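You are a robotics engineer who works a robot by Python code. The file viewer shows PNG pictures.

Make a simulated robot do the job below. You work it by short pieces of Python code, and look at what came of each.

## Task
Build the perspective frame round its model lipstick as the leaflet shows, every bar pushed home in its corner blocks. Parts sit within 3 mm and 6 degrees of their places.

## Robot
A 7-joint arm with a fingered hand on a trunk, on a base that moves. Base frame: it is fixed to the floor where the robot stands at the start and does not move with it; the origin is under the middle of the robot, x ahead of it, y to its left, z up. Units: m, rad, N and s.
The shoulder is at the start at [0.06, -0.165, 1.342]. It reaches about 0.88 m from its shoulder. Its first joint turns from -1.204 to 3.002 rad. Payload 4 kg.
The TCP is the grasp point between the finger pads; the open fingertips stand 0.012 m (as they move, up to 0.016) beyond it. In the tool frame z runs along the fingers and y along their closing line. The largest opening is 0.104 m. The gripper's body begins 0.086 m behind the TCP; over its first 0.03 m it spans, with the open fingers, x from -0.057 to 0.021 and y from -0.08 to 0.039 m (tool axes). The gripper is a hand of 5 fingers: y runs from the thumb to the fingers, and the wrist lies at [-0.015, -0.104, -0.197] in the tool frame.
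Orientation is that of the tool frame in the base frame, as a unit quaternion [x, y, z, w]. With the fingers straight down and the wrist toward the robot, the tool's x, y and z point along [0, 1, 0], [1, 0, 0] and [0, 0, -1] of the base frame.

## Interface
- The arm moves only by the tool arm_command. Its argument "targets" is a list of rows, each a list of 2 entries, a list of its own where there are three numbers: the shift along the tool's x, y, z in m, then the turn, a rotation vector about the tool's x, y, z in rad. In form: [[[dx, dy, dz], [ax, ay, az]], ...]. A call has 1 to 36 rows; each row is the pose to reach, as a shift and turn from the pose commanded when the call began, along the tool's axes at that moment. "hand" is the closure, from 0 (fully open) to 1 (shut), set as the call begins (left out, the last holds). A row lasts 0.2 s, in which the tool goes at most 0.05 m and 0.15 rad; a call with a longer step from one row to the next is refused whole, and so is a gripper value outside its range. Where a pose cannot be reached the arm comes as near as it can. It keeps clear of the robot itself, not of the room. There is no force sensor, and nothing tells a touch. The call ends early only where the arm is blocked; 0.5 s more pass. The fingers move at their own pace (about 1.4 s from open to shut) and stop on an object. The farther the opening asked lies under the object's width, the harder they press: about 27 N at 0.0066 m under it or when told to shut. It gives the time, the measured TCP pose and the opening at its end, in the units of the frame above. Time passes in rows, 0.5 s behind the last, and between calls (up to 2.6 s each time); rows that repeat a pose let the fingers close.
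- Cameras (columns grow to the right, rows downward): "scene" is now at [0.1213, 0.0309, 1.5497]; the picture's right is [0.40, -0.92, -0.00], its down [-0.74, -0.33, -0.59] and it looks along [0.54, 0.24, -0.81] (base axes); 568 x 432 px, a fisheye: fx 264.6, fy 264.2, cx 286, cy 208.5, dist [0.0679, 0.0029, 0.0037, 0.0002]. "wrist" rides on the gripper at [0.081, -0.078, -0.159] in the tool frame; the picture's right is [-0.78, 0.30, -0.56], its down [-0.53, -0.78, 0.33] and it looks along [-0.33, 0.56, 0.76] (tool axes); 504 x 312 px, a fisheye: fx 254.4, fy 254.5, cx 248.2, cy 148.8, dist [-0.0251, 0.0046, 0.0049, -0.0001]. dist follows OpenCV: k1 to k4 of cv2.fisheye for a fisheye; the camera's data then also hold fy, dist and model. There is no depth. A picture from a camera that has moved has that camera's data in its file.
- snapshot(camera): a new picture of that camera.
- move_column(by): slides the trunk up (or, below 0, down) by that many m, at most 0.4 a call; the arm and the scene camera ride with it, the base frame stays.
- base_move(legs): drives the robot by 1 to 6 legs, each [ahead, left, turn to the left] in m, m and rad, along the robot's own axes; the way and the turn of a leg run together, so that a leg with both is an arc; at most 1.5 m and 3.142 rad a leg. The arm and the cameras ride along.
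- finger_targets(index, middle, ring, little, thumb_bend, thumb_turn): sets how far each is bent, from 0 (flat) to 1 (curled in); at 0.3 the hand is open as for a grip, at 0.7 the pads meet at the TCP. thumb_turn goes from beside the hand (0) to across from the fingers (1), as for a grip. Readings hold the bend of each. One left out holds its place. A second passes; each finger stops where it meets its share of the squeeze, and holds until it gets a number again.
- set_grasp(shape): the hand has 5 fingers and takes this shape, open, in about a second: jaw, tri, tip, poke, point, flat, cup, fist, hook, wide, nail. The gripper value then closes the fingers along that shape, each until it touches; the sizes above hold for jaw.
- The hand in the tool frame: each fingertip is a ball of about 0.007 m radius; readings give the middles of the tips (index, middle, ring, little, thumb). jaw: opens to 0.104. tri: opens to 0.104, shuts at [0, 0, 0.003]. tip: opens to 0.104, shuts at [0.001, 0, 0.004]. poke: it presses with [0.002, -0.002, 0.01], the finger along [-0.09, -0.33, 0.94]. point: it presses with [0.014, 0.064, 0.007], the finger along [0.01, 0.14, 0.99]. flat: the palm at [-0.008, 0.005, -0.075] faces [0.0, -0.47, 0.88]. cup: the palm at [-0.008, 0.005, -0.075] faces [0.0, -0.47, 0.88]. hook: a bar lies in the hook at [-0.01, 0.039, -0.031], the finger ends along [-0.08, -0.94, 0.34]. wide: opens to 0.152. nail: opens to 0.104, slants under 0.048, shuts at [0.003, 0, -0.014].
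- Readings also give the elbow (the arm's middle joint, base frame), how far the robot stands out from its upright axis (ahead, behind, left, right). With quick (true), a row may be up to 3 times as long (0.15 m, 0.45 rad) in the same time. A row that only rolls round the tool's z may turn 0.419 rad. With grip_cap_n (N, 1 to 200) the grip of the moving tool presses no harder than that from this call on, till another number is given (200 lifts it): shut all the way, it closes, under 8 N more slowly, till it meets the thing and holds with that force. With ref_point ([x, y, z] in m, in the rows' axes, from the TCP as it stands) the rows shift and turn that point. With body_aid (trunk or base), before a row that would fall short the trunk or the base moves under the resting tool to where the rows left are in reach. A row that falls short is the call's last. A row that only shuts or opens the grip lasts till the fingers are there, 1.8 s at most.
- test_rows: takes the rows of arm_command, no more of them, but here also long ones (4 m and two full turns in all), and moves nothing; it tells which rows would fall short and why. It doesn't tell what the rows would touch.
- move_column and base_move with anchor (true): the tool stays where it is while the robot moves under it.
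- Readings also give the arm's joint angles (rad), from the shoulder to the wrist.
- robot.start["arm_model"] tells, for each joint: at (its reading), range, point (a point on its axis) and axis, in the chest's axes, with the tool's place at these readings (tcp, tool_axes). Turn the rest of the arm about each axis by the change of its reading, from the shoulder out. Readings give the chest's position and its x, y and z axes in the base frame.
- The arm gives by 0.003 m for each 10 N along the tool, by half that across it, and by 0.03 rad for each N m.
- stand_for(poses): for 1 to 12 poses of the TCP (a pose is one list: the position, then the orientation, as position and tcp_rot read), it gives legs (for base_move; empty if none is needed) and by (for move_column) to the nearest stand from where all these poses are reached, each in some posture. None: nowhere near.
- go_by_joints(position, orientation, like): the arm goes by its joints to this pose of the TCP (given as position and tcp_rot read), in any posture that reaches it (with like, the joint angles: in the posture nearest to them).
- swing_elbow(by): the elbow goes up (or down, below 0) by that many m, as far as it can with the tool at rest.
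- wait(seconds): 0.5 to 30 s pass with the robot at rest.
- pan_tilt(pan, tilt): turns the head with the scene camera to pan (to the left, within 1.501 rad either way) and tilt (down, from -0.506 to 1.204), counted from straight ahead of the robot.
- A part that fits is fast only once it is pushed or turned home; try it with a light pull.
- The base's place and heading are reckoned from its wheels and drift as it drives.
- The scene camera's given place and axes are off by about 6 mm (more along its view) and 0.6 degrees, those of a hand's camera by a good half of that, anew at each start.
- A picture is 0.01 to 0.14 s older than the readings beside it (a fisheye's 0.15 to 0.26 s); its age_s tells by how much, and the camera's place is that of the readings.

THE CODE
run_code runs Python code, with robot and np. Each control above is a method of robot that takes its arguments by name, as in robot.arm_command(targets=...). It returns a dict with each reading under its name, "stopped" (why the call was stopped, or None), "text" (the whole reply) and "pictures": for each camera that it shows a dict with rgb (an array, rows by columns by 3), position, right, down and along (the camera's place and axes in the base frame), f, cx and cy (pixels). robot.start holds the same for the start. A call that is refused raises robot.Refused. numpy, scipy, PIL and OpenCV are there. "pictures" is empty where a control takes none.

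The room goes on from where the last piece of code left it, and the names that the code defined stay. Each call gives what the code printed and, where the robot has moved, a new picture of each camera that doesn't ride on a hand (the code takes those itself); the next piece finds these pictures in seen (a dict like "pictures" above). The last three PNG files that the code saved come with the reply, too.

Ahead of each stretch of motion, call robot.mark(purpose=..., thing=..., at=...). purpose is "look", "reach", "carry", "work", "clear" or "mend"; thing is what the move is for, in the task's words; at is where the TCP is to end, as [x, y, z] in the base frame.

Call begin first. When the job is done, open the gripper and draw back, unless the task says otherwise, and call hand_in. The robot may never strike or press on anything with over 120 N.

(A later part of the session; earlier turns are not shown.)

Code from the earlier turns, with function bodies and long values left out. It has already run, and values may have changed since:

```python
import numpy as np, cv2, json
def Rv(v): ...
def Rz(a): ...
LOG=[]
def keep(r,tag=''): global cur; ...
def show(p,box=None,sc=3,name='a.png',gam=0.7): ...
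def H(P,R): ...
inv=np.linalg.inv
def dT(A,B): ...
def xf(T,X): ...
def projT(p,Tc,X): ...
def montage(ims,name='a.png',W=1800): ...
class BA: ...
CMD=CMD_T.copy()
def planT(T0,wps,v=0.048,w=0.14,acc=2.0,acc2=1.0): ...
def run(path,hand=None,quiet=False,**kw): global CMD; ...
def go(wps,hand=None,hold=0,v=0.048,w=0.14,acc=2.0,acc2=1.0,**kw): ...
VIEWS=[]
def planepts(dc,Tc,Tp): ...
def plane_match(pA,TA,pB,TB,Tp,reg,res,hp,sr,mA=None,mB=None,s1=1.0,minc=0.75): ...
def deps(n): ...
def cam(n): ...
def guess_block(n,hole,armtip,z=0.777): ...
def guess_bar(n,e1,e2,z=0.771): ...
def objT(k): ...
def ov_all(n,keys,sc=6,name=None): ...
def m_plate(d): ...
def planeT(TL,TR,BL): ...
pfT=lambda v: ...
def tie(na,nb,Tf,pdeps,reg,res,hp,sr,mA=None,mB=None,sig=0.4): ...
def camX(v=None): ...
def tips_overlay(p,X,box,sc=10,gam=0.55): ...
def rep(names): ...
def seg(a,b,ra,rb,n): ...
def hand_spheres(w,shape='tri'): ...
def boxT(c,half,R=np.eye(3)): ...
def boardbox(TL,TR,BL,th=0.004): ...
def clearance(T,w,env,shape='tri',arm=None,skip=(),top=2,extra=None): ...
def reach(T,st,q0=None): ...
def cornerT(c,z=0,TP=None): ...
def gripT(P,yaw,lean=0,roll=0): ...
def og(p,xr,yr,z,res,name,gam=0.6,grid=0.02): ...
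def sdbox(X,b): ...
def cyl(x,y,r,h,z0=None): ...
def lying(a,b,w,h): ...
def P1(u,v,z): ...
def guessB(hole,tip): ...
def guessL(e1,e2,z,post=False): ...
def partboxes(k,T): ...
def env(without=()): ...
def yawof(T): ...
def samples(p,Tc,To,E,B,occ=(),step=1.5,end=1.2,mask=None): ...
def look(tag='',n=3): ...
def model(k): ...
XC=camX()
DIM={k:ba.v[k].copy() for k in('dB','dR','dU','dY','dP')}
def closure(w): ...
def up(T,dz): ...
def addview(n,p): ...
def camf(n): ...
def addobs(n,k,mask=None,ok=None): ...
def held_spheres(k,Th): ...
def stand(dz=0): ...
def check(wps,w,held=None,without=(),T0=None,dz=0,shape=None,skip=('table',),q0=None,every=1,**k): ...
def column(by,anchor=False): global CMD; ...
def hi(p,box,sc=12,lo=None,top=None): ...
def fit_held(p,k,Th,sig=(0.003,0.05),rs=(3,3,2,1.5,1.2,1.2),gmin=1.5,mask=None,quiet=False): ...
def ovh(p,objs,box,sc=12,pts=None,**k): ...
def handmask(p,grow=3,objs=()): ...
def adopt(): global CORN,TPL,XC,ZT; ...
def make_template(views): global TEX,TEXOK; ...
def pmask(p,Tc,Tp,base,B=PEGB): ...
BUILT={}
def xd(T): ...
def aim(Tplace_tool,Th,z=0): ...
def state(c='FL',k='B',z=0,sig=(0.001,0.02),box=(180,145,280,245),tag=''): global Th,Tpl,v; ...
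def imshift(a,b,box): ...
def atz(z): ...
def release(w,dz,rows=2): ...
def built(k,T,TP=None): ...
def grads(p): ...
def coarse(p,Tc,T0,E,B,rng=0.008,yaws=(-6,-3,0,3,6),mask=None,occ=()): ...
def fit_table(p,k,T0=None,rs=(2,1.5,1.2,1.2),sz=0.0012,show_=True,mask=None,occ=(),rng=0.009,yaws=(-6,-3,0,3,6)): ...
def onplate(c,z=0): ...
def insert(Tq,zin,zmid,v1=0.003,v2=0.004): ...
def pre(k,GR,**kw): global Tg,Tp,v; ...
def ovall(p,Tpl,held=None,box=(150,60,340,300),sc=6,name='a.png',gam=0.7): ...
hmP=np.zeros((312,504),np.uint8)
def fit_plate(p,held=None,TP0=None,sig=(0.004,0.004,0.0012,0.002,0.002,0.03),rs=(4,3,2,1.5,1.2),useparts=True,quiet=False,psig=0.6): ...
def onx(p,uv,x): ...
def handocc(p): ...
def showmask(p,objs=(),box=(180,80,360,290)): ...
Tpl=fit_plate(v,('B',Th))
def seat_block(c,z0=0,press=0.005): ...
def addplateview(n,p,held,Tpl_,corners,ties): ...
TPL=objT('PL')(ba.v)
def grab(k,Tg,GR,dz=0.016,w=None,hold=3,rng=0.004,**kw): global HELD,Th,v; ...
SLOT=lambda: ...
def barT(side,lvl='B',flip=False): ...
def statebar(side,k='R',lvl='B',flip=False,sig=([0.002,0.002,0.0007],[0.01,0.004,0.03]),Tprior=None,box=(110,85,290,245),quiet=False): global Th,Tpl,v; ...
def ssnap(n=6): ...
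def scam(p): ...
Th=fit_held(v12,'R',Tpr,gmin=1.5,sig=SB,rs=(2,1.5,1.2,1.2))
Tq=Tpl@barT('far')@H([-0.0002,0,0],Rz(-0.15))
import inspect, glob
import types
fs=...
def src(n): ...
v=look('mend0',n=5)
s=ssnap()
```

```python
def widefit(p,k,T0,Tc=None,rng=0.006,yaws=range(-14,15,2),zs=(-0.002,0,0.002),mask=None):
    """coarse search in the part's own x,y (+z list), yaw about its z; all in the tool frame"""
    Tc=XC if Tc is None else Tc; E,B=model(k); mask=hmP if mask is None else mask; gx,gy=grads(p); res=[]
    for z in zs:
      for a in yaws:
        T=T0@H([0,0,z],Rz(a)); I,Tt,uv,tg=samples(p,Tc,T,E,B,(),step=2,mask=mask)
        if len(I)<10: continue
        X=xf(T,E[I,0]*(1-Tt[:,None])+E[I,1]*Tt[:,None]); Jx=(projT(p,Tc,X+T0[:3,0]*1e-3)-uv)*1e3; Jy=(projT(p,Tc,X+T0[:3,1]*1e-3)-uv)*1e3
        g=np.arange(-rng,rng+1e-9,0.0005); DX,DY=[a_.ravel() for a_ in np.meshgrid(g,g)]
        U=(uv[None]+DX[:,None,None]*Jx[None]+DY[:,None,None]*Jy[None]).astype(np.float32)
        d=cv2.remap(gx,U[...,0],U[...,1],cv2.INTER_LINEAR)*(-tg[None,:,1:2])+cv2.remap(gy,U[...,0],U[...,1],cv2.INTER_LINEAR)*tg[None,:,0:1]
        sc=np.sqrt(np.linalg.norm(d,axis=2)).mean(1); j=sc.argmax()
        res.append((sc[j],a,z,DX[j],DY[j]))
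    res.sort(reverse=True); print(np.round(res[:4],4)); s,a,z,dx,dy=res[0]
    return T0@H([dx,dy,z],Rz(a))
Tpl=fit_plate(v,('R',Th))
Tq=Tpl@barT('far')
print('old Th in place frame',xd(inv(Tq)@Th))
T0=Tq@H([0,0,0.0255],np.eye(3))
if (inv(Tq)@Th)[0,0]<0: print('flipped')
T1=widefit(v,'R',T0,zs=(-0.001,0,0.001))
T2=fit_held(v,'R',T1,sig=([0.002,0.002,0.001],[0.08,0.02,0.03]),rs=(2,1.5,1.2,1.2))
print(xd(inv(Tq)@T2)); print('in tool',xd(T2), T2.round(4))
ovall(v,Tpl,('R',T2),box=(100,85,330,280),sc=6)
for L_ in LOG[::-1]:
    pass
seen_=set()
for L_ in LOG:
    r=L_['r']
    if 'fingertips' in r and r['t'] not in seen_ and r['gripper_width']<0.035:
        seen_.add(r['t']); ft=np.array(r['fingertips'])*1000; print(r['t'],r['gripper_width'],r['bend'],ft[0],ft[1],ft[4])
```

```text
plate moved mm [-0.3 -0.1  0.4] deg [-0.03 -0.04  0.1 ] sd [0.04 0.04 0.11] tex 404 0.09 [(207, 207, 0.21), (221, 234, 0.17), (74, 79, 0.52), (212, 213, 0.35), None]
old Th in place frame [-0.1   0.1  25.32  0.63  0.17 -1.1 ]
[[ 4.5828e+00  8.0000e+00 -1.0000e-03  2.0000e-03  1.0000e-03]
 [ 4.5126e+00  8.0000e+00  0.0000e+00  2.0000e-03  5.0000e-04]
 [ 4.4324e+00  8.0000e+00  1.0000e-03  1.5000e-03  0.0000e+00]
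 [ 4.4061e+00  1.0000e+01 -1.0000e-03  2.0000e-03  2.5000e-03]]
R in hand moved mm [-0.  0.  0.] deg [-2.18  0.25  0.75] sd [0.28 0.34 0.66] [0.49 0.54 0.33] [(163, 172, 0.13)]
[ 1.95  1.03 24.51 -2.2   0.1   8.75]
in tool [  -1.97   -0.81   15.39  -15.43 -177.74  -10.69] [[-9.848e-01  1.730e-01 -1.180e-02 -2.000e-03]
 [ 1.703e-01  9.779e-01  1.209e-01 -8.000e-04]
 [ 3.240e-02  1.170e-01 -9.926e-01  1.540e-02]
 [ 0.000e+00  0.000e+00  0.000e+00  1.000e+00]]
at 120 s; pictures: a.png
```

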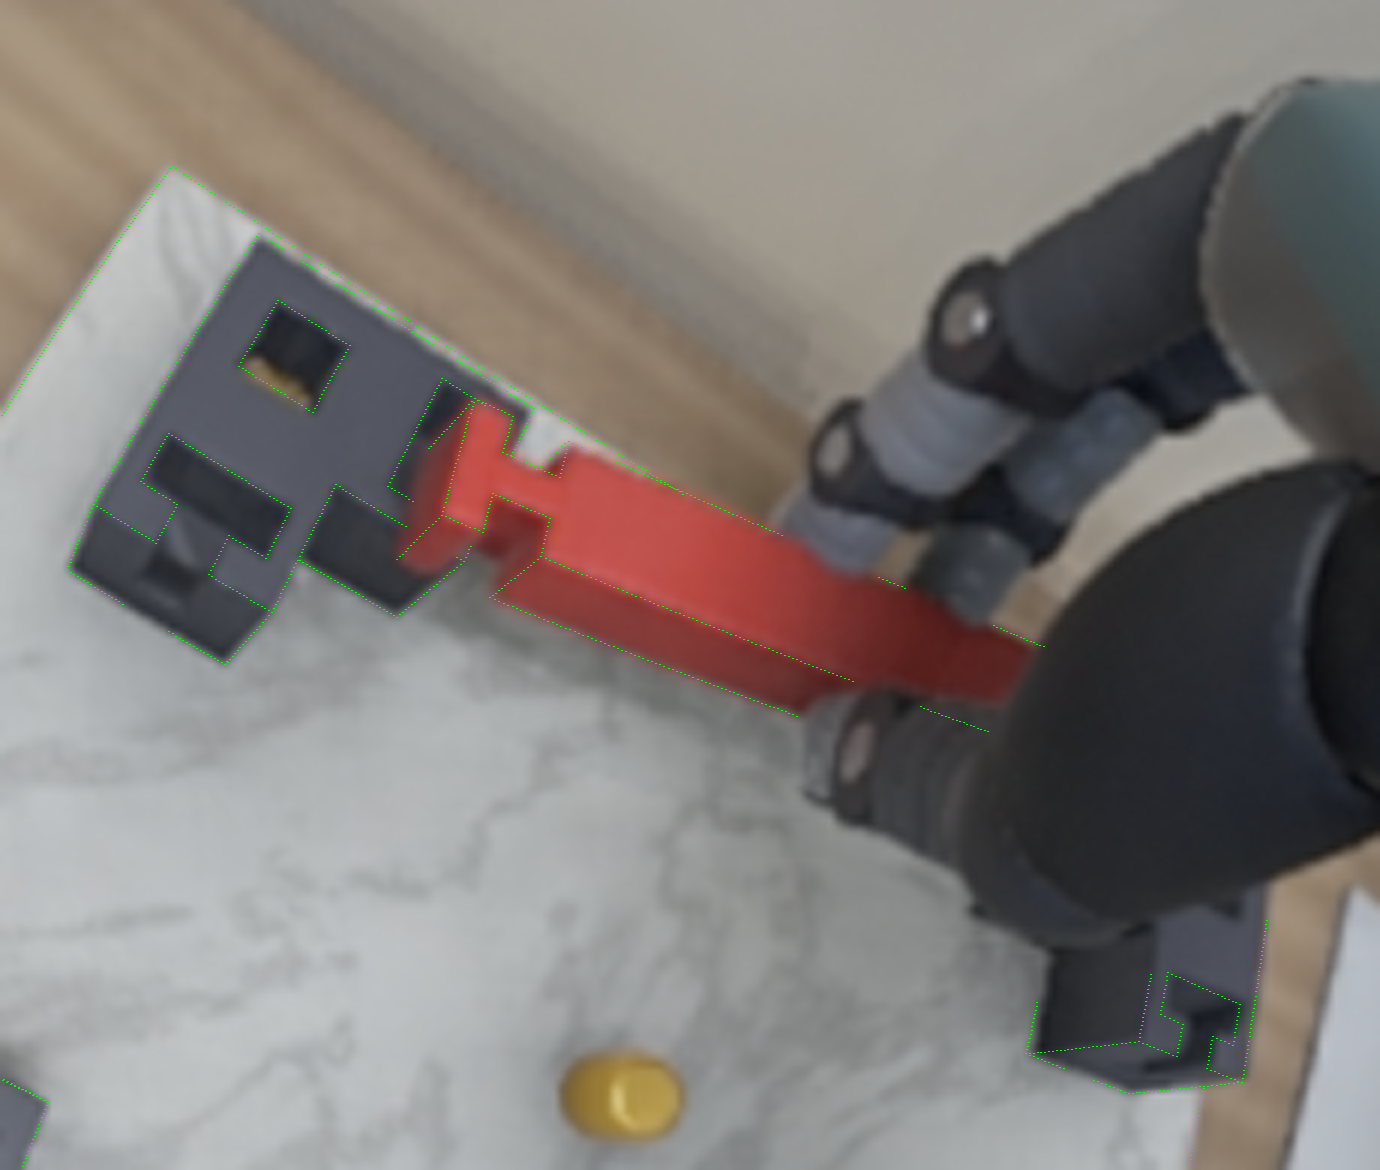

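```python
for p in VIEWS[-40:]:
    r=p['rd']; ft=np.array(r['fingertips'])*1000
    print(p['k'],p['tag'],r['t'],r['gripper_width'],r['bend'],ft[0],ft[1],ft[4],r['position'])
ims=[show(p,(120,100,300,250),3,None,0.7) for p in VIEWS[-10:] ]
montage(ims,'a.png')
```

```text
1 near blocks 22.5 0.0718 [0.42, 0.42, 0.95, 0.96, 0.43, 0.99] [ 8.2 44.2  4.4] [-8.1 42.7  3.1] [  0.6 -44.2   2.7] [0.562, -0.02, 0.8653]
2 pre B8 25.0 0.0462 [0.52, 0.52, 0.95, 0.96, 0.53, 1.0] [ 9.7 30.   4.2] [-7.9 30.1  4. ] [ -0.2 -31.1   3.1] [0.5314, -0.0425, 0.8101]
3 grip B8 27.6 0.0273 [0.59, 0.6, 0.96, 0.97, 0.6, 1.0] [ 9.6 20.7  3.9] [-9.  19.3  3.5] [  0.2 -19.    2.1] [0.5342, -0.0437, 0.7798]
4 hover FL 34.0 0.0233 [0.6, 0.61, 1.0, 1.0, 0.61, 1.0] [ 8.8 19.6  2.5] [-8.4 19.2  3.6] [  0.2 -17.3   1.5] [1.003, 0.1013, 0.8175]
5 hover FL 34.0 0.0233 [0.6, 0.61, 1.0, 1.0, 0.61, 1.0] [ 8.8 19.6  2.5] [-8.4 19.2  3.6] [  0.2 -17.3   1.5] [1.003, 0.1013, 0.8175]
6 over FL 35.3 0.0233 [0.6, 0.61, 1.0, 1.0, 0.62, 1.0] [ 8.8 19.6  2.5] [-8.4 19.2  3.6] [  0.2 -17.3   1.5] [1.004, 0.1001, 0.8085]
7 FL 36.8 0.0233 [0.6, 0.61, 1.0, 1.0, 0.62, 1.0] [ 8.8 19.6  2.5] [-8.4 19.2  3.6] [ -0.8 -18.    1.8] [1.0032, 0.102, 0.8005]
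8 FL 37.9 0.0233 [0.6, 0.61, 1.0, 1.0, 0.62, 1.0] [ 8.8 19.6  2.5] [-9.7 19.   3.1] [ -0.8 -18.    1.8] [1.0015, 0.1004, 0.798]
9 FL 39.0 0.0233 [0.6, 0.61, 1.0, 1.0, 0.62, 1.0] [ 7.2 19.6  3.3] [-10.1  19.4   3.7] [ -0.8 -18.    1.8] [1.0035, 0.1014, 0.7974]
10 FL 39.6 0.0233 [0.61, 0.61, 1.0, 1.0, 0.62, 1.0] [ 7.2 19.6  3.3] [-10.   19.4   3.6] [ -0.8 -18.    1.8] [1.002, 0.1013, 0.7996]
11 FL 40.5 0.0233 [0.61, 0.61, 1.0, 1.0, 0.62, 1.0] [ 7.2 19.6  3.3] [-10.   19.4   3.6] [ -0.8 -18.    1.8] [1.0026, 0.0991, 0.8128]
12 FL 42.3 0.0234 [0.61, 0.61, 1.0, 1.0, 0.62, 1.0] [ 7.2 19.6  3.3] [-10.   19.4   3.6] [ -0.8 -18.    1.8] [1.0022, 0.1008, 0.7956]
13 FL 43.4 0.0236 [0.61, 0.61, 1.0, 1.0, 0.62, 1.0] [ 7.2 19.6  3.3] [-10.   19.4   3.6] [ -0.8 -18.    1.8] [1.002, 0.1005, 0.8011]
14 FL 46.2 0.0235 [0.61, 0.62, 1.0, 1.0, 0.62, 1.0] [ 7.2 19.6  3.3] [-10.6  17.3   3.6] [ -0.3 -18.3   3.1] [1.0036, 0.1021, 0.7965]
15 FL 47.6 0.0236 [0.61, 0.62, 1.0, 1.0, 0.62, 1.0] [ 7.7 18.9  3.5] [-10.6  17.3   3.6] [ -0.9 -18.7   3.2] [1.003, 0.1008, 0.7998]
16 FL 50.0 0.0238 [0.61, 0.62, 1.0, 1.0, 0.62, 1.0] [ 7.7 18.9  3.5] [-10.6  17.3   3.6] [ -0.9 -18.7   3.2] [1.0038, 0.1015, 0.7959]
17 pre B3 56.6 0.0547 [0.49, 0.49, 0.95, 0.96, 0.5, 1.0] [ 9.3 34.6  3.3] [-8.4 34.5  3.7] [  0.7 -34.6   3.9] [0.5605, 0.436, 0.8102]
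18 grip B3 59.2 0.0368 [0.57, 0.57, 0.96, 0.97, 0.55, 1.0] [ 8.1 23.   3.7] [-9.  24.4  3.7] [  0.  -26.3   3.2] [0.5608, 0.4406, 0.7787]
19 FR 65.2 0.0314 [0.57, 0.57, 1.0, 1.0, 0.55, 1.0] [ 8.1 23.   3.7] [-9.  24.4  3.7] [  0.1 -26.4   2.5] [1.0182, -0.0547, 0.813]
20 FR 65.9 0.0314 [0.57, 0.57, 1.0, 1.0, 0.55, 1.0] [ 8.1 23.   3.7] [-9.  24.4  3.7] [  0.1 -26.4   2.5] [1.0195, -0.0531, 0.8111]
21 FR 67.1 0.0314 [0.57, 0.57, 1.0, 1.0, 0.55, 1.0] [ 8.1 23.   3.7] [-9.  24.4  3.7] [  0.1 -25.2   2.8] [1.0193, -0.054, 0.7988]
22 FR 68.2 0.0314 [0.57, 0.57, 1.0, 1.0, 0.56, 1.0] [ 8.1 23.   3.7] [-9.  24.4  3.7] [ -1.5 -25.7   2.5] [1.0207, -0.0537, 0.7956]
23 pre B5 74.4 0.0545 [0.49, 0.49, 0.95, 0.96, 0.49, 1.0] [ 8.1 33.6  4.1] [-8.6 34.1  3.7] [  0.3 -34.6   2.7] [0.625, 0.2927, 0.8109]
24 grip B5 77.3 0.0341 [0.57, 0.57, 0.98, 0.99, 0.55, 1.0] [ 7.9 24.4  5. ] [-9.6 24.9  3.8] [  0.8 -26.2   2.5] [0.6267, 0.2983, 0.7757]
25 NL 81.4 0.0321 [0.57, 0.57, 1.0, 1.0, 0.57, 1.0] [ 7.9 24.4  5. ] [-9.6 24.9  3.8] [ -1.  -26.    3.2] [0.8943, 0.09, 0.8112]
26 NL 82.6 0.0314 [0.57, 0.57, 1.0, 1.0, 0.56, 1.0] [ 7.9 24.4  5. ] [-7.9 24.1  4. ] [ -1.  -26.    3.2] [0.8971, 0.0914, 0.8075]
27 NL 84.2 0.0314 [0.57, 0.57, 1.0, 1.0, 0.55, 1.0] [ 7.9 24.4  5. ] [-7.9 24.1  4. ] [  0.4 -26.2   3.1] [0.8979, 0.0897, 0.7989]
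28 NL 85.3 0.0314 [0.57, 0.57, 1.0, 1.0, 0.58, 1.0] [ 7.9 24.4  5. ] [-8.7 25.   4.6] [ -0.3 -26.2   2.9] [0.8973, 0.0921, 0.7933]
29 pre B4 91.1 0.053 [0.5, 0.5, 0.95, 0.96, 0.5, 1.0] [ 8.9 33.6  4.2] [-9.  33.9  4.1] [ -0.4 -34.2   3.5] [0.6046, 0.3493, 0.8104]
30 grip B4 93.6 0.0381 [0.56, 0.57, 0.96, 0.97, 0.54, 1.0] [ 9.3 25.2  3.4] [-9.4 24.6  3.2] [  0.  -26.5   2.6] [0.6036, 0.3519, 0.7787]
31 NR 98.4 0.0321 [0.57, 0.57, 1.0, 1.0, 0.55, 1.0] [ 7.8 23.6  3.9] [-9.1 25.7  4. ] [ -0.2 -26.    3.1] [0.9188, -0.0676, 0.8135]
32 NR 99.3 0.0322 [0.57, 0.57, 1.0, 1.0, 0.55, 1.0] [ 9.4 23.6  4.1] [-9.8 23.1  4.7] [ -0.2 -26.    3.1] [0.9189, -0.0668, 0.8091]
33 NR 100.4 0.0322 [0.57, 0.57, 1.0, 1.0, 0.56, 1.0] [ 9.4 23.6  4.1] [-10.2  23.9   3. ] [ -0.2 -26.    3.1] [0.9183, -0.0662, 0.8018]
34 NR 101.7 0.0322 [0.57, 0.57, 1.0, 1.0, 0.58, 1.0] [ 9.4 23.6  4.1] [-10.2  23.9   3. ] [ -1.4 -25.7   2.9] [0.9191, -0.0643, 0.797]
35 pre R1 108.1 0.0528 [0.49, 0.5, 0.95, 0.96, 0.5, 1.0] [ 8.8 34.1  4.6] [-9.7 32.5  4.5] [ -0.6 -35.2   3.6] [0.4998, 0.4682, 0.7997]
36 grip R1 111.2 0.0056 [0.68, 0.69, 0.98, 0.99, 0.65, 1.0] [7.3 8.3 3.6] [-13.1   8.3   3.6] [ -0.5 -16.9   2.5] [0.4981, 0.4688, 0.773]
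37 bar far 117.1 0.0049 [0.69, 0.7, 1.0, 1.0, 0.66, 1.0] [2.3 7.6 3.3] [-8.5  8.1  2.7] [  1.3 -14.6   2.9] [1.0217, 0.0254, 0.8201]
38 bar far 118.8 0.0031 [0.7, 0.68, 1.0, 1.0, 0.66, 1.0] [12.2  5.2  3.2] [-8.7 10.6  4.3] [ -4.8 -13.8   3.1] [1.0173, 0.0269, 0.8194]
39 bar far 120.3 0.0033 [0.69, 0.68, 1.0, 1.0, 0.66, 1.0] [10.4  7.1  3.8] [-8.7 10.6  4.3] [ -3.7 -13.7   2.6] [1.0204, 0.026, 0.817]
40 mend0 120.3 0.0033 [0.69, 0.68, 1.0, 1.0, 0.66, 1.0] [10.4  7.1  3.8] [-8.7 10.6  4.3] [ -3.7 -13.7   2.6] [1.0204, 0.026, 0.817]
at 120 s; pictures: a.png
```

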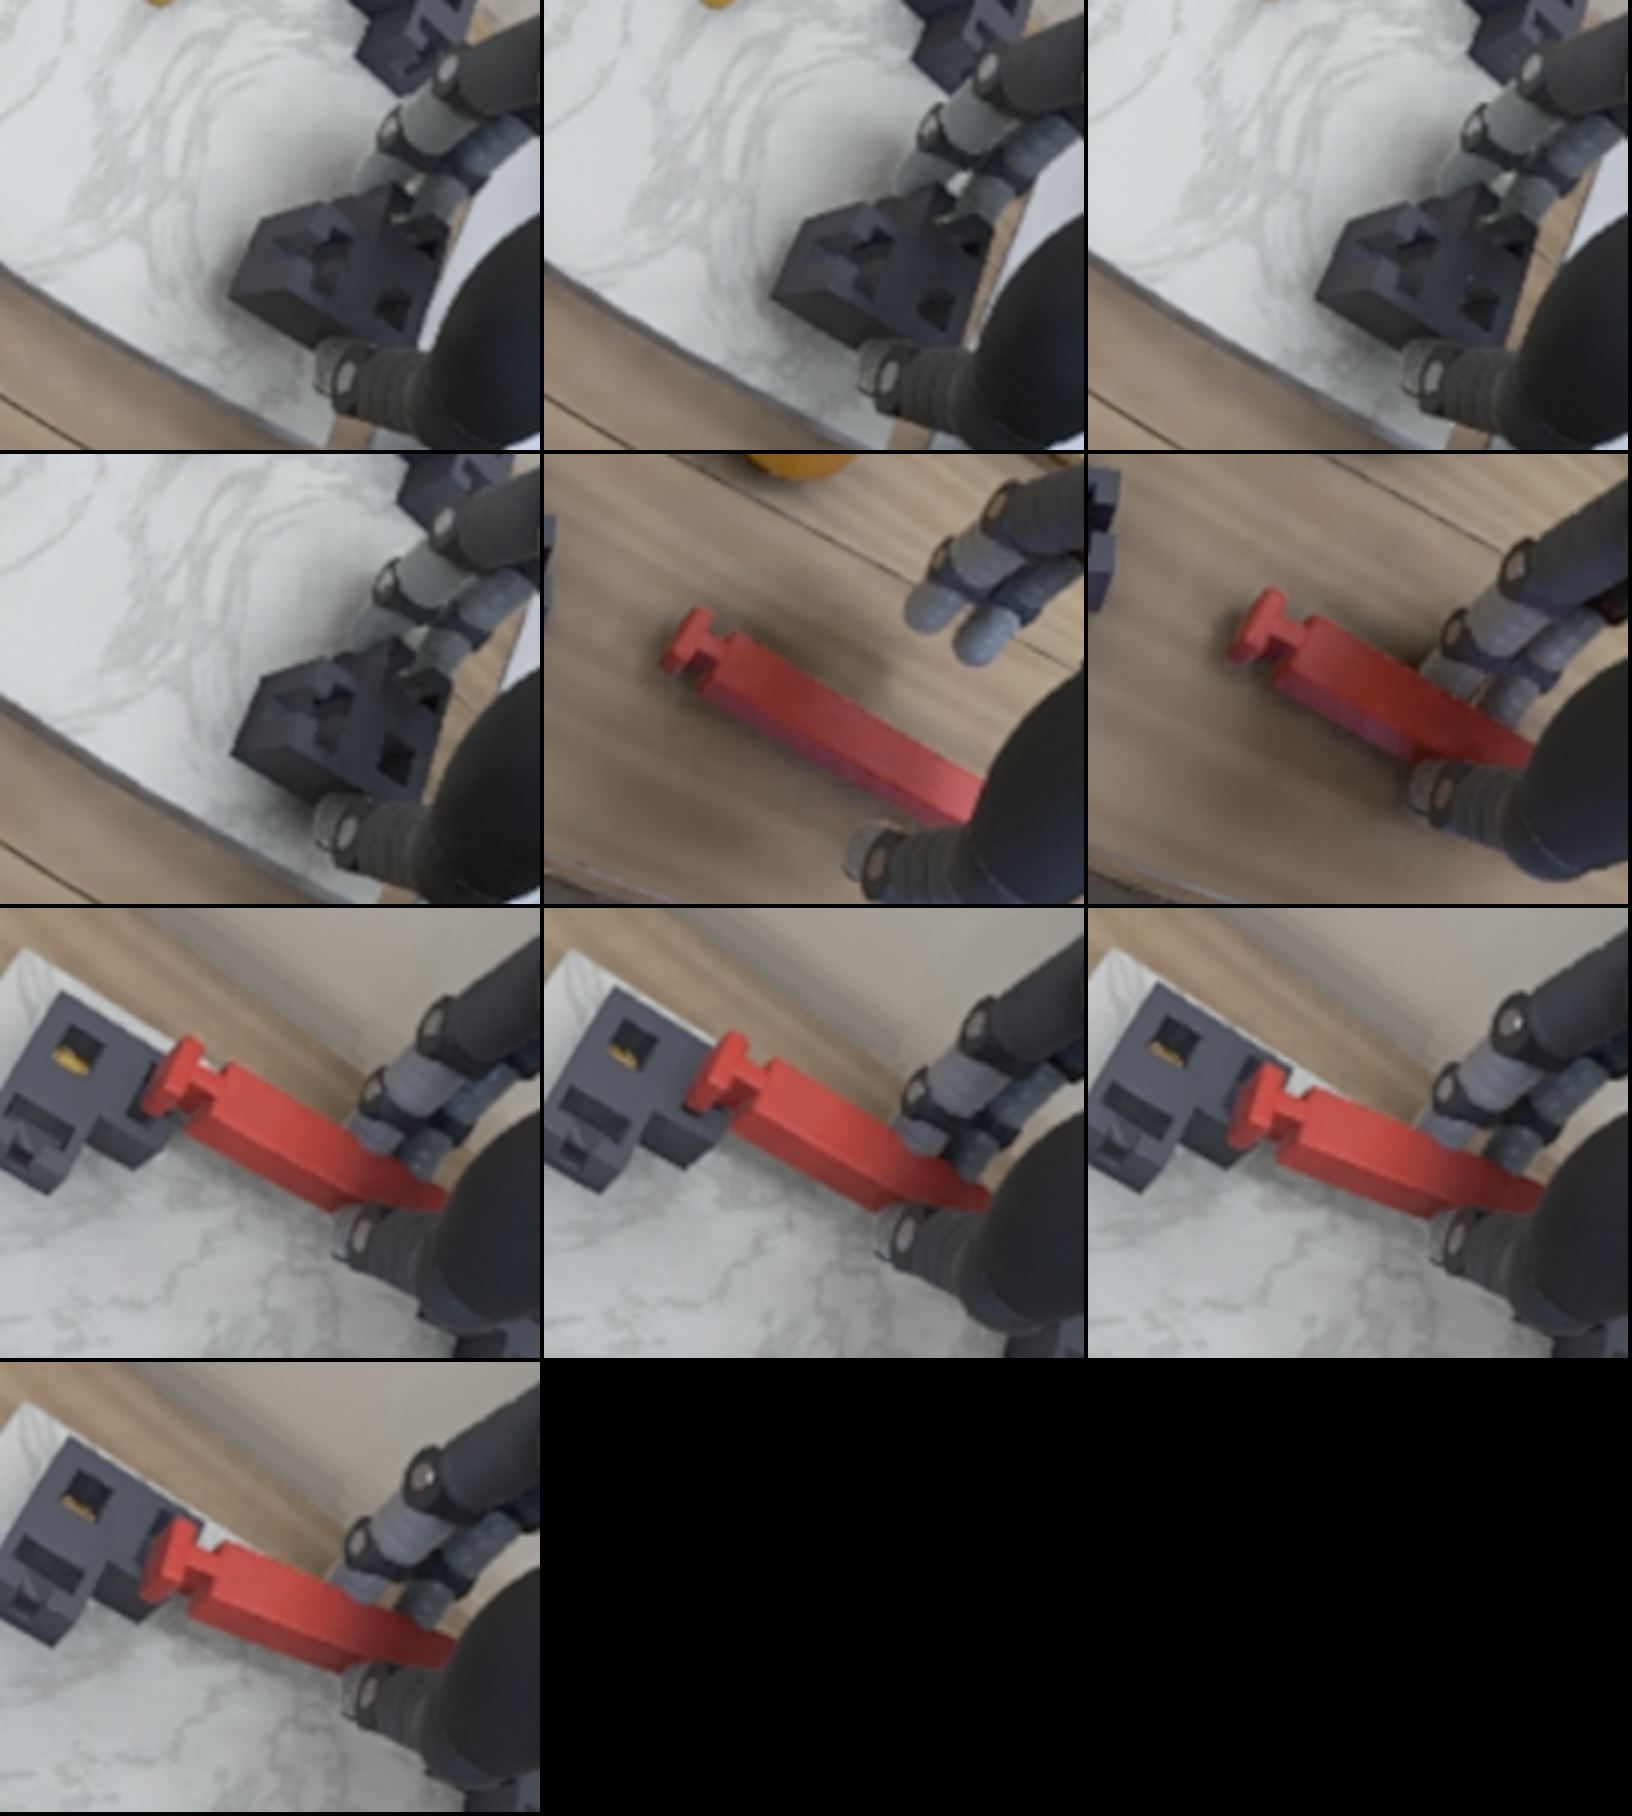

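```python
Th=T2
Tb=v['T']@Th; Tb=H(Tb[:3,3],Rz(np.degrees(np.arctan2(Tb[1,0],Tb[0,0])))); print(xd(Tb))
GRb=gripT([0,0,0.011],90,0,-2.6)
Tg=Tb@GRb; print(dT(Tg,CMD), Tg[:3,2].round(3))
robot.mark(purpose='mend',thing='red bar, grip it anew on the far corner blocks',at=Tg[:3,3].tolist())
go([up(CMD,0.005)],v=0.003,acc=0.5,acc2=0.5)
path=planT(CMD,[Tg],v=0.004,w=0.07,acc=1,acc2=1)
run([CMD]+path+[path[-1]],hand=closure(0.030)); print(cur['fingertips'])
v=look('reopen',n=5)
Tpl=fit_plate(v,('R',inv(v['T'])@Tb)); Tq=Tpl@barT('far')
T1=widefit(v,'R',Tq@H([0.002,0.001,0.0255],np.eye(3)),zs=(0,),rng=0.004,yaws=range(0,14,2))
T2=fit_held(v,'R',T1,sig=([0.002,0.002,0.001],[0.03,0.02,0.03]),rs=(2,1.5,1.2,1.2))
print('in place',xd(inv(Tq)@T2),'grip vs plan',xd(T2@GRb))
ovall(v,Tpl,('R',T2),box=(100,85,330,280),sc=6)
```

```text
[1019.61   23.75  801.02    0.      0.    -73.55]
[ 0.74534072 -2.97418089  0.66205102  0.41509209  2.06334894 10.02472789] [ 0.044  0.013 -0.999]
t 121.4 P [1.019, 0.0263, 0.816] yaw 6.8 z [ 0.079 -0.004 -0.997] w 0.0027 q [0.236, 0.88, 0.23, 0.974, 0.654, -0.827, 0.11] elb [0.5828, -0.0508, 1.0294] chest z 1.2324  
   meas-cmd mm [ 0.1 -0.4 -0.4] deg [0.06 0.04 0.29]
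t 124.0 P [1.02, 0.024, 0.811] yaw 16.4 z [ 0.041  0.014 -0.999] w 0.0303 q [0.3, 0.908, 0.209, 0.84, 0.895, -0.831, -0.241] elb [0.5902, -0.0431, 1.0417] chest z 1.232  
   meas-cmd mm [ 0.4  0.2 -1. ] deg [ 0.09  0.16 -0.03]
[[0.0097, 0.0222, 0.0037], [-0.0088, 0.0233, 0.004], [-0.025, -0.0067, -0.0543], [-0.0359, -0.0081, -0.0625], [0.0001, -0.024, 0.0034]]
plate moved mm [ 0.4 -0.1 -0.2] deg [0.01 0.04 0.45] sd [0.04 0.03 0.09] tex 410 0.09 [(249, 249, 0.15), (255, 258, 0.36), (108, 115, 0.18), (319, 323, 0.26), None]
[[ 2.9710e+00  8.0000e+00  0.0000e+00 -3.5000e-03 -4.0000e-03]
 [ 2.8380e+00  1.0000e+01  0.0000e+00 -3.5000e-03 -2.5000e-03]
 [ 2.8377e+00  6.0000e+00  0.0000e+00 -3.5000e-03 -4.0000e-03]
 [ 2.8280e+00  1.2000e+01  0.0000e+00 -4.0000e-03 -5.0000e-04]]
R in hand moved mm [ 1.  -1.1 -0.5] deg [-0.18 -1.41 -2.93] sd [0.2  0.47 0.8 ] [0.86 0.64 0.43] [(131, 230, 0.49)]
in place [-0.37 -3.91 25.01 -0.08 -1.42  5.07] grip vs plan [ 3.5  -3.39 -1.57  0.05 -1.67  3.21]
at 124 s; pictures: scene, a.png
```

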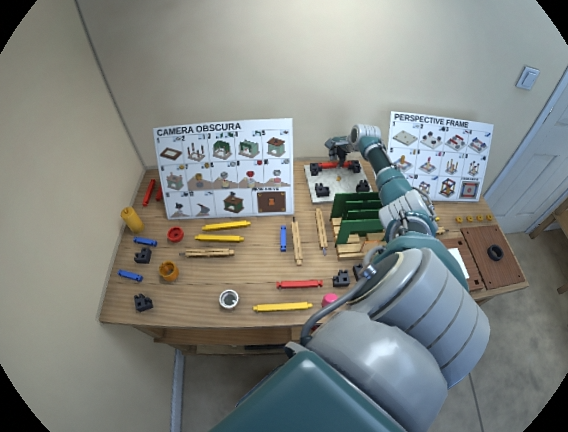

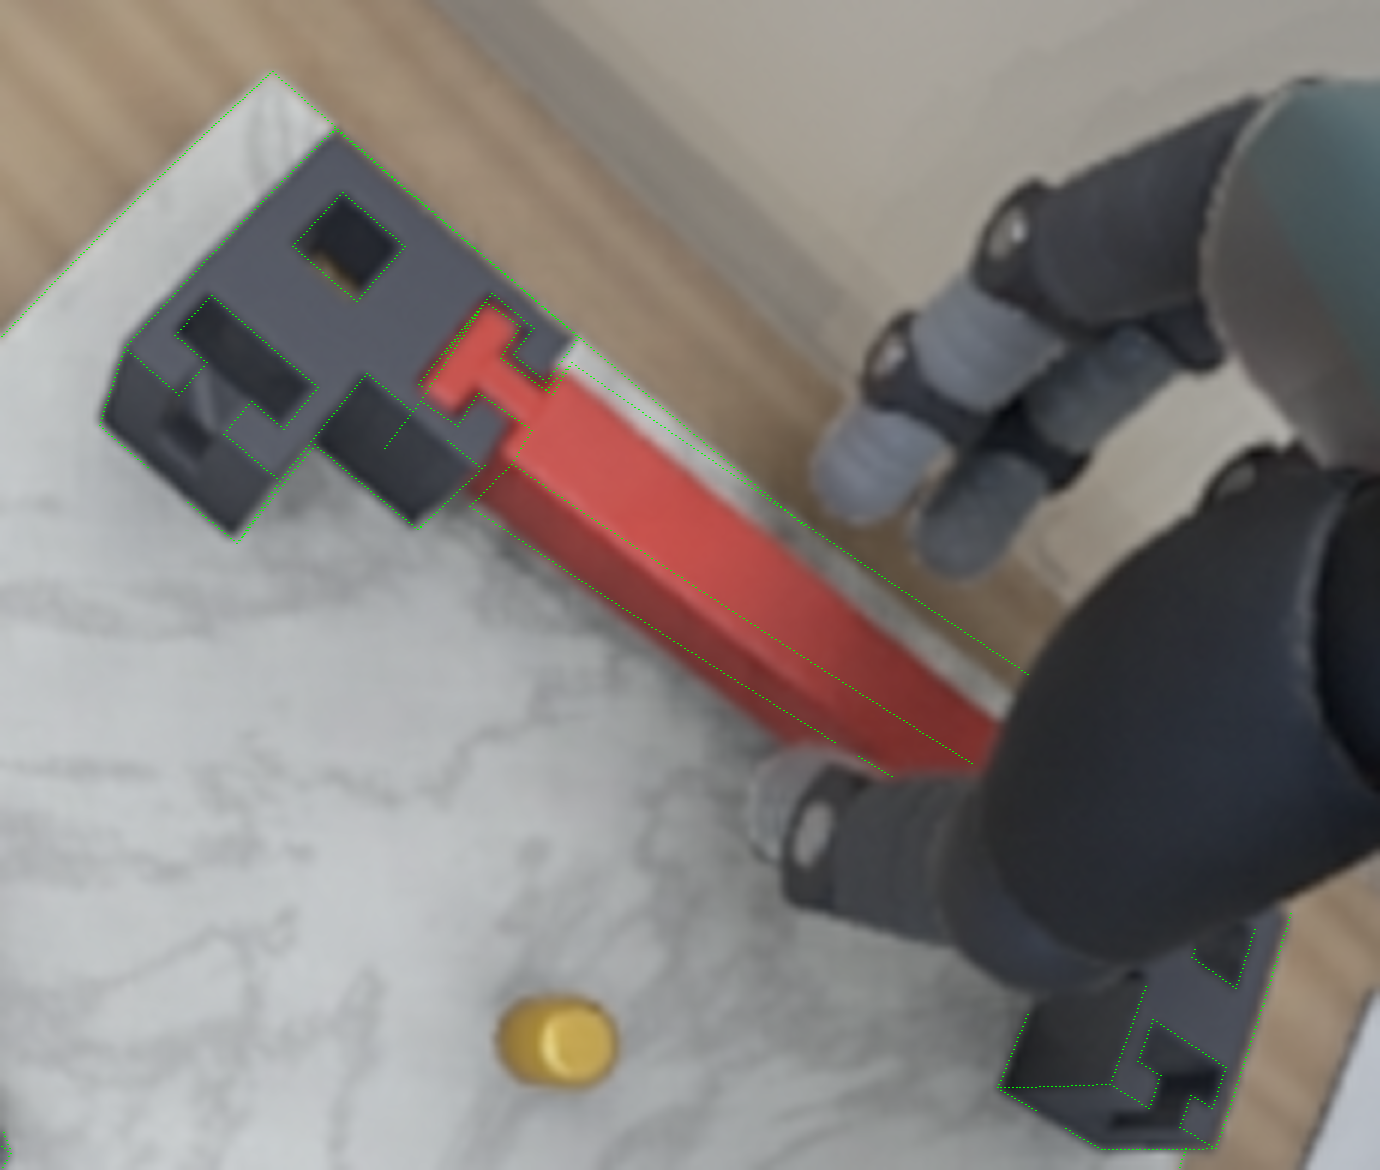

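```python
def fitbar(p,k,Tq,Tpl,z0=0.0105,sig=([0.001,0.001,0.003],[0.02,0.05,0.02]),rs=(2,1.5,1.2,1.2),T0=None):
    b=BA(); b.add('o',np.zeros(6),np.r_[sig[0],sig[1]]); E,B=model(k); T0=Tq@H([0,0,z0],np.eye(3)) if T0 is None else T0
    f=lambda v:H(T0[:3,3]+T0[:3,:3]@v['o'][:3],T0[:3,:3]@Rv(v['o'][3:]))
    occ=[(Tpl@T,model(kk)[1]) for kk,T in BUILT.items() if kk[0] in 'BRUY']
    b.edge(p,['o'],lambda v:XC,f,lambda v:(E,B),mask=hmP,gmin=1.5,occ=lambda v:occ); b.solve(rs); T=f(b.v); D=inv(Tq)@T
    L=DIM['d'+k][0]/1000-0.0025
    print('>> bar in its place frame',xd(D),'ends',((xf(D,np.array([[-L,0,0],[L,0,0]]))-[[-L,0,0],[L,0,0]])*1000).round(1).tolist(),'sd',(b.sd('o')[:3]*1000).round(2),np.degrees(b.sd('o')[3:]).round(2),b.stats())
    return T
T2=fitbar(v,'R',Tq,Tpl)
Tpl=fit_plate(v,('R',T2)); Tq=Tpl@barT('far'); T2=fitbar(v,'R',Tq,Tpl)
ovall(v,Tpl,('R',T2),box=(100,85,330,280),sc=6)
show(v,(150,115,215,180),16,'b.png',0.6)
s=ssnap(); show(s,(295,140,375,210),14,'c.png',0.7)
```

```text
>> bar in its place frame [-0.31  0.68  8.45  0.01 -0.63 -0.33] ends [[-0.3, 1.0, 7.8], [-0.3, 0.3, 9.1]] sd [0.27 0.51 0.9 ] [0.53 0.95 0.55] [(196, 198, 0.1)]
plate moved mm [ 0.4 -0.1 -0.1] deg [0.01 0.02 0.45] sd [0.04 0.03 0.09] tex 409 0.09 [(303, 303, 0.14), (233, 237, 0.35), (108, 115, 0.18), (319, 323, 0.26), None]
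>> bar in its place frame [-0.31  0.67  8.41 -0.   -0.63 -0.33] ends [[-0.3, 1.0, 7.8], [-0.3, 0.3, 9.1]] sd [0.27 0.51 0.9 ] [0.53 0.95 0.55] [(196, 198, 0.1)]
at 124 s; pictures: a.png, b.png, c.png
```

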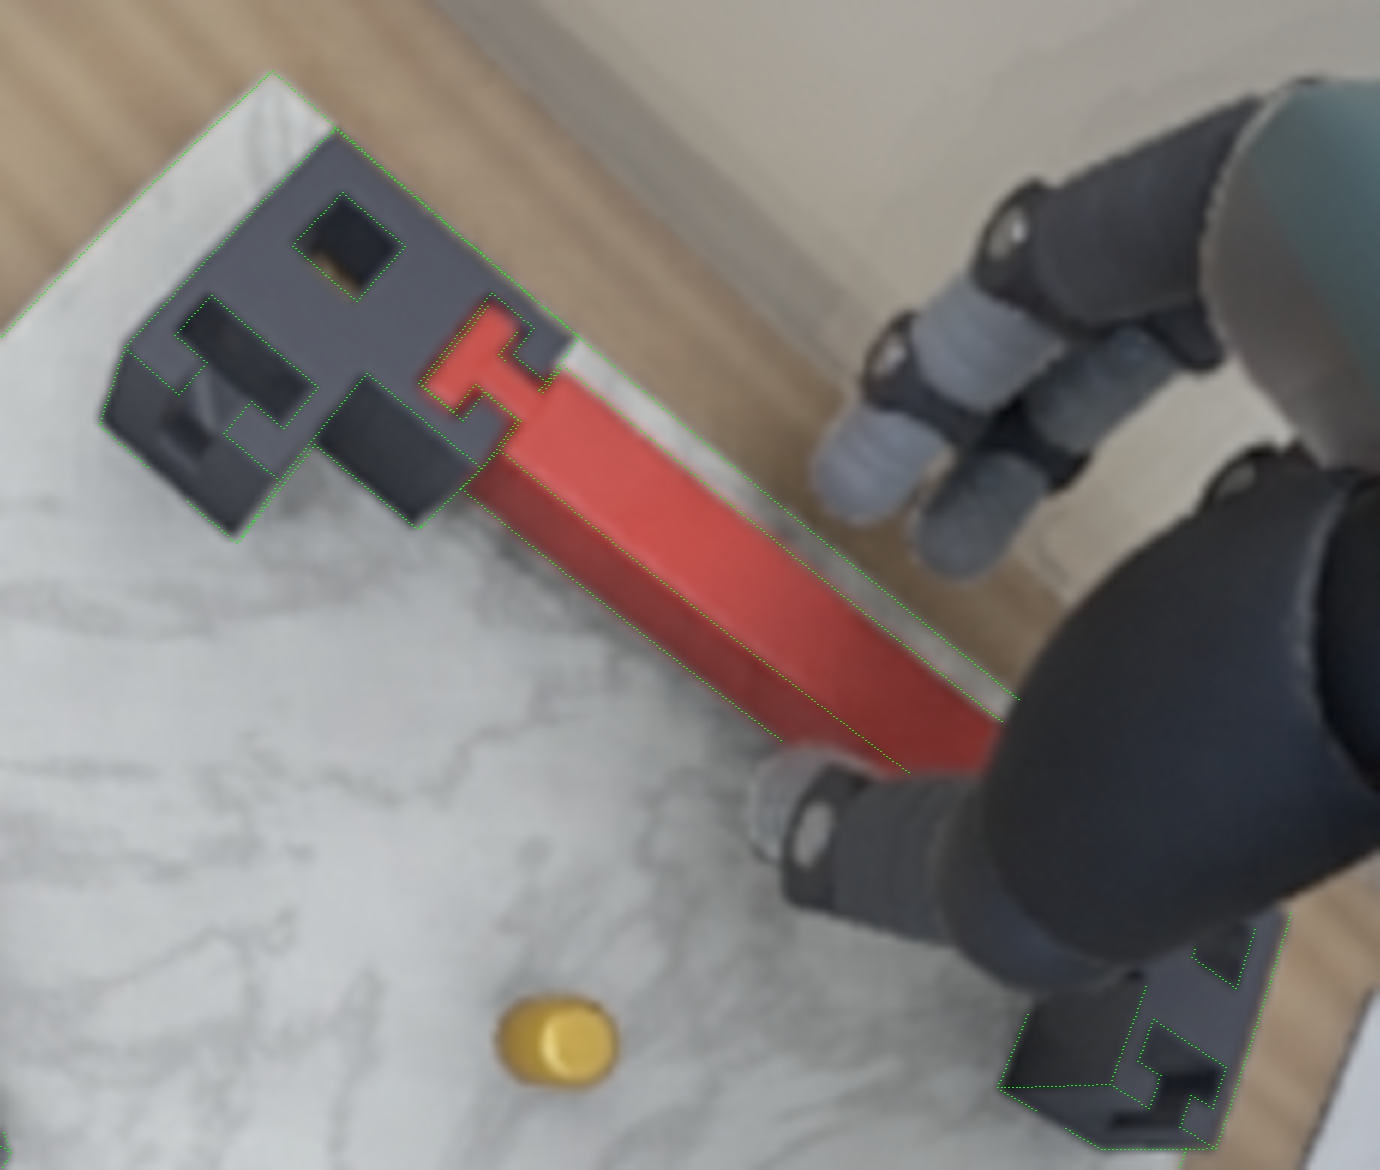

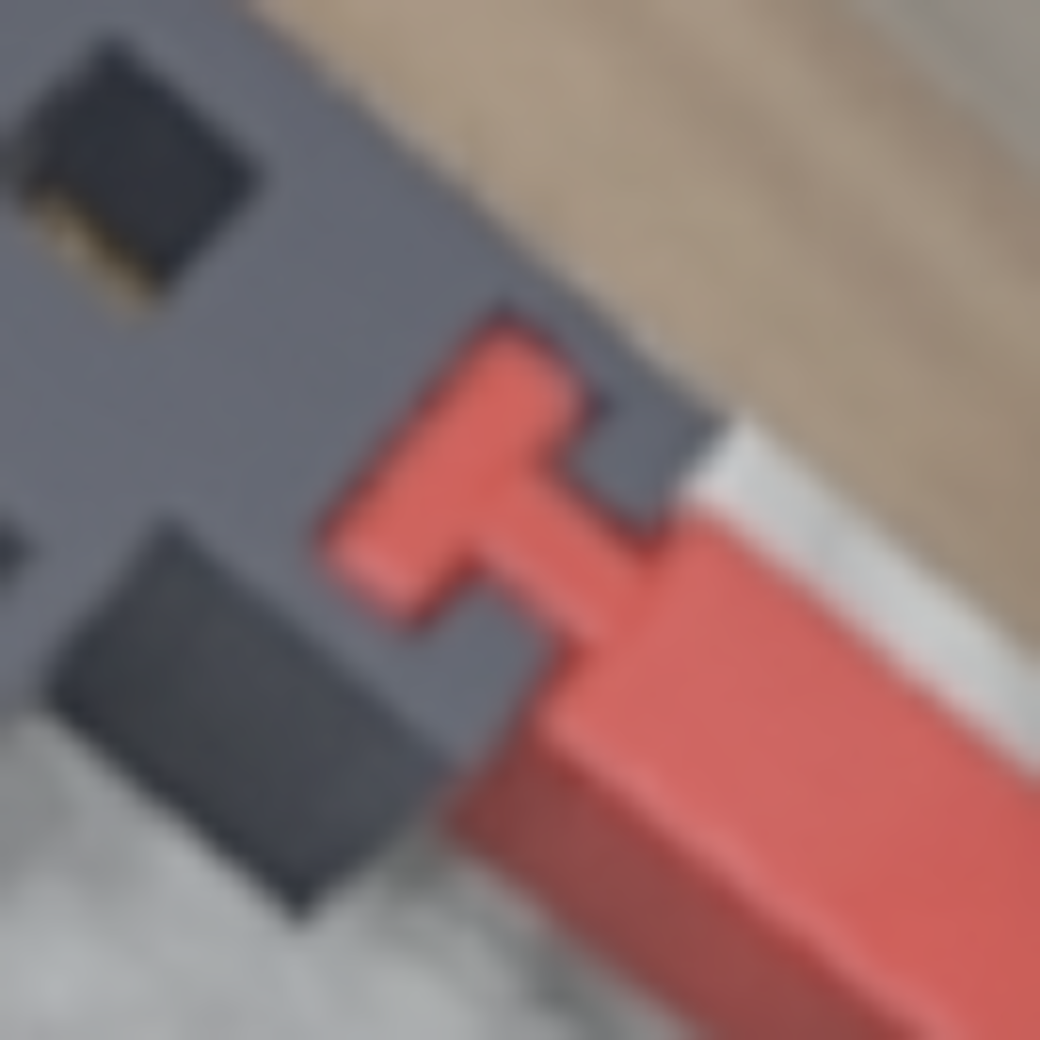

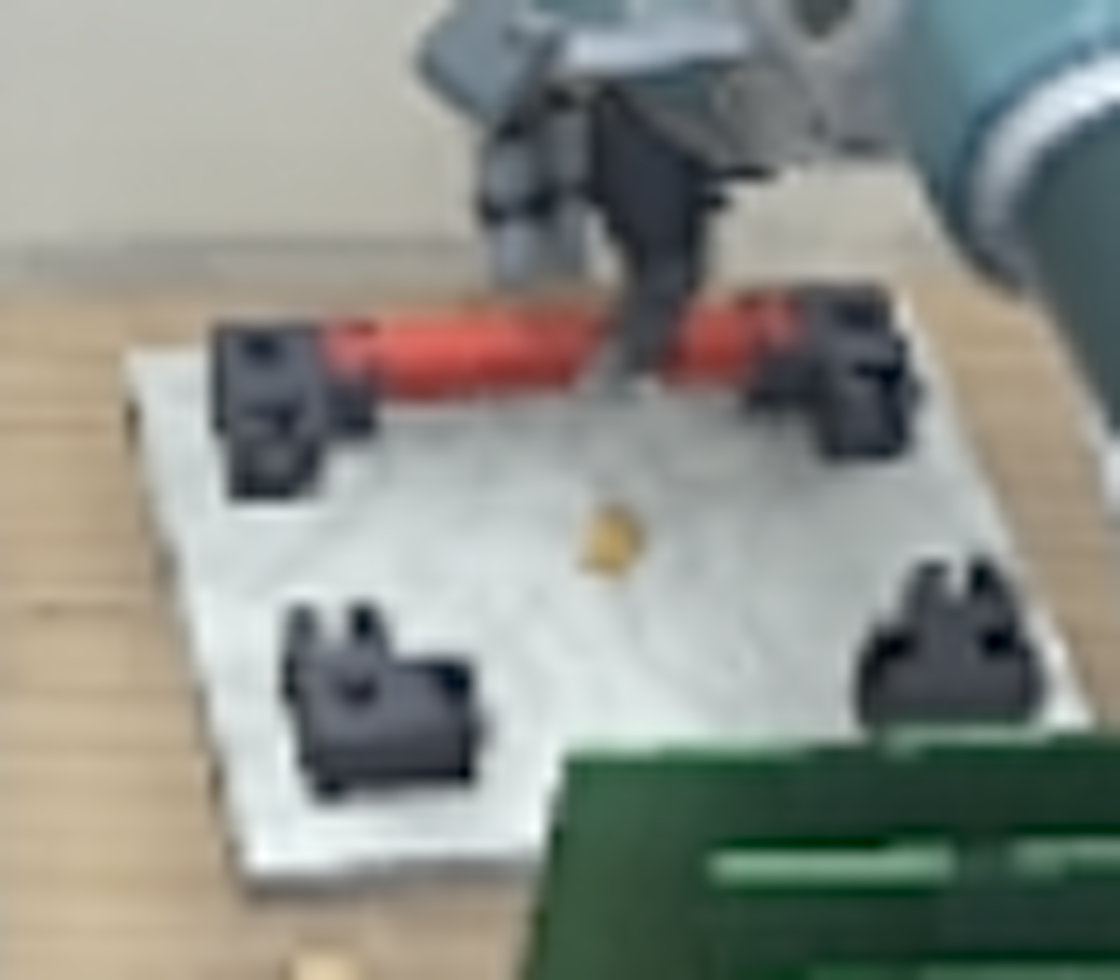

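```python
Tbar=Tq@H([0,0.0002,0.0095],np.eye(3))
Tg=CMD@Tbar@GRb; print(dT(Tg,CMD).round(1))
robot.mark(purpose='work',thing='press the far red bar home',at=Tg[:3,3].tolist())
go([Tg],v=0.008,w=0.07,acc=1,acc2=1,hand=closure(0.026))
run([CMD]*3,hand=closure(0.0116)); print(cur['fingertips'],cur['bend'])
def barlook(side,k='R',lvl='B',z0=0.0095,tag='',box=(100,85,330,280),flip=False):
    global v,Tpl,Tq,Th
    v=look('bar '+side+tag,n=6); Tq0=inv(v['T'])@TPL@barT(side,lvl,flip)@H([0,0,z0],np.eye(3))
    Tpl=fit_plate(v,(k,Tq0)); Tq=Tpl@barT(side,lvl,flip); Th=fitbar(v,k,Tq,Tpl,z0=z0); ovall(v,Tpl,(k,Th),box=box,sc=6); return v
vA=barlook('far'); print('tool in place frame',xd(inv(Tq)))
```

```text
[ -0.1   2.3 -14.   -0.   -0.2  -8.3]
t 125.2 P [1.0171, 0.026, 0.7966] yaw 8.1 z [ 0.045  0.003 -0.999] w 0.0259 q [0.286, 0.874, 0.194, 0.873, 0.719, -0.801, 0.014] elb [0.5857, -0.0386, 1.031] chest z 1.232  
   meas-cmd mm [-2.4 -0.1 -1.4] deg [-0.13  0.17  0.  ]
t 126.9 P [1.0171, 0.0259, 0.7965] yaw 8.1 z [ 0.045  0.003 -0.999] w 0.0152 q [0.284, 0.874, 0.194, 0.873, 0.719, -0.801, 0.012] elb [0.5857, -0.0386, 1.031] chest z 1.232  
   meas-cmd mm [-2.4 -0.2 -1.5] deg [-0.13  0.17  0.  ]
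[[0.008, 0.0133, 0.0031], [-0.0085, 0.0133, 0.0046], [-0.0253, -0.0072, -0.0637], [-0.036, -0.0071, -0.0691], [-0.0001, -0.013, 0.0022]] [0.66, 0.66, 1.0, 1.0, 0.64, 1.0]
plate moved mm [0.5 0.9 0.4] deg [ 0.1   0.01 -0.05] sd [0.04 0.03 0.09] tex 352 0.1 [(251, 252, 0.19), (229, 259, 0.61), (93, 99, 0.18), (263, 264, 0.32), None]
>> bar in its place frame [-0.03  1.31  9.16 -0.39 -0.29 -1.02] ends [[-0.0, 2.4, 8.9], [-0.0, 0.3, 9.5]] sd [0.32 0.48 0.82] [0.49 0.84 0.5 ] [(178, 183, 0.11)]
tool in place frame [  0.59  -1.    19.21  -0.88 179.63   3.94]
at 127 s; pictures: scene, a.png
```

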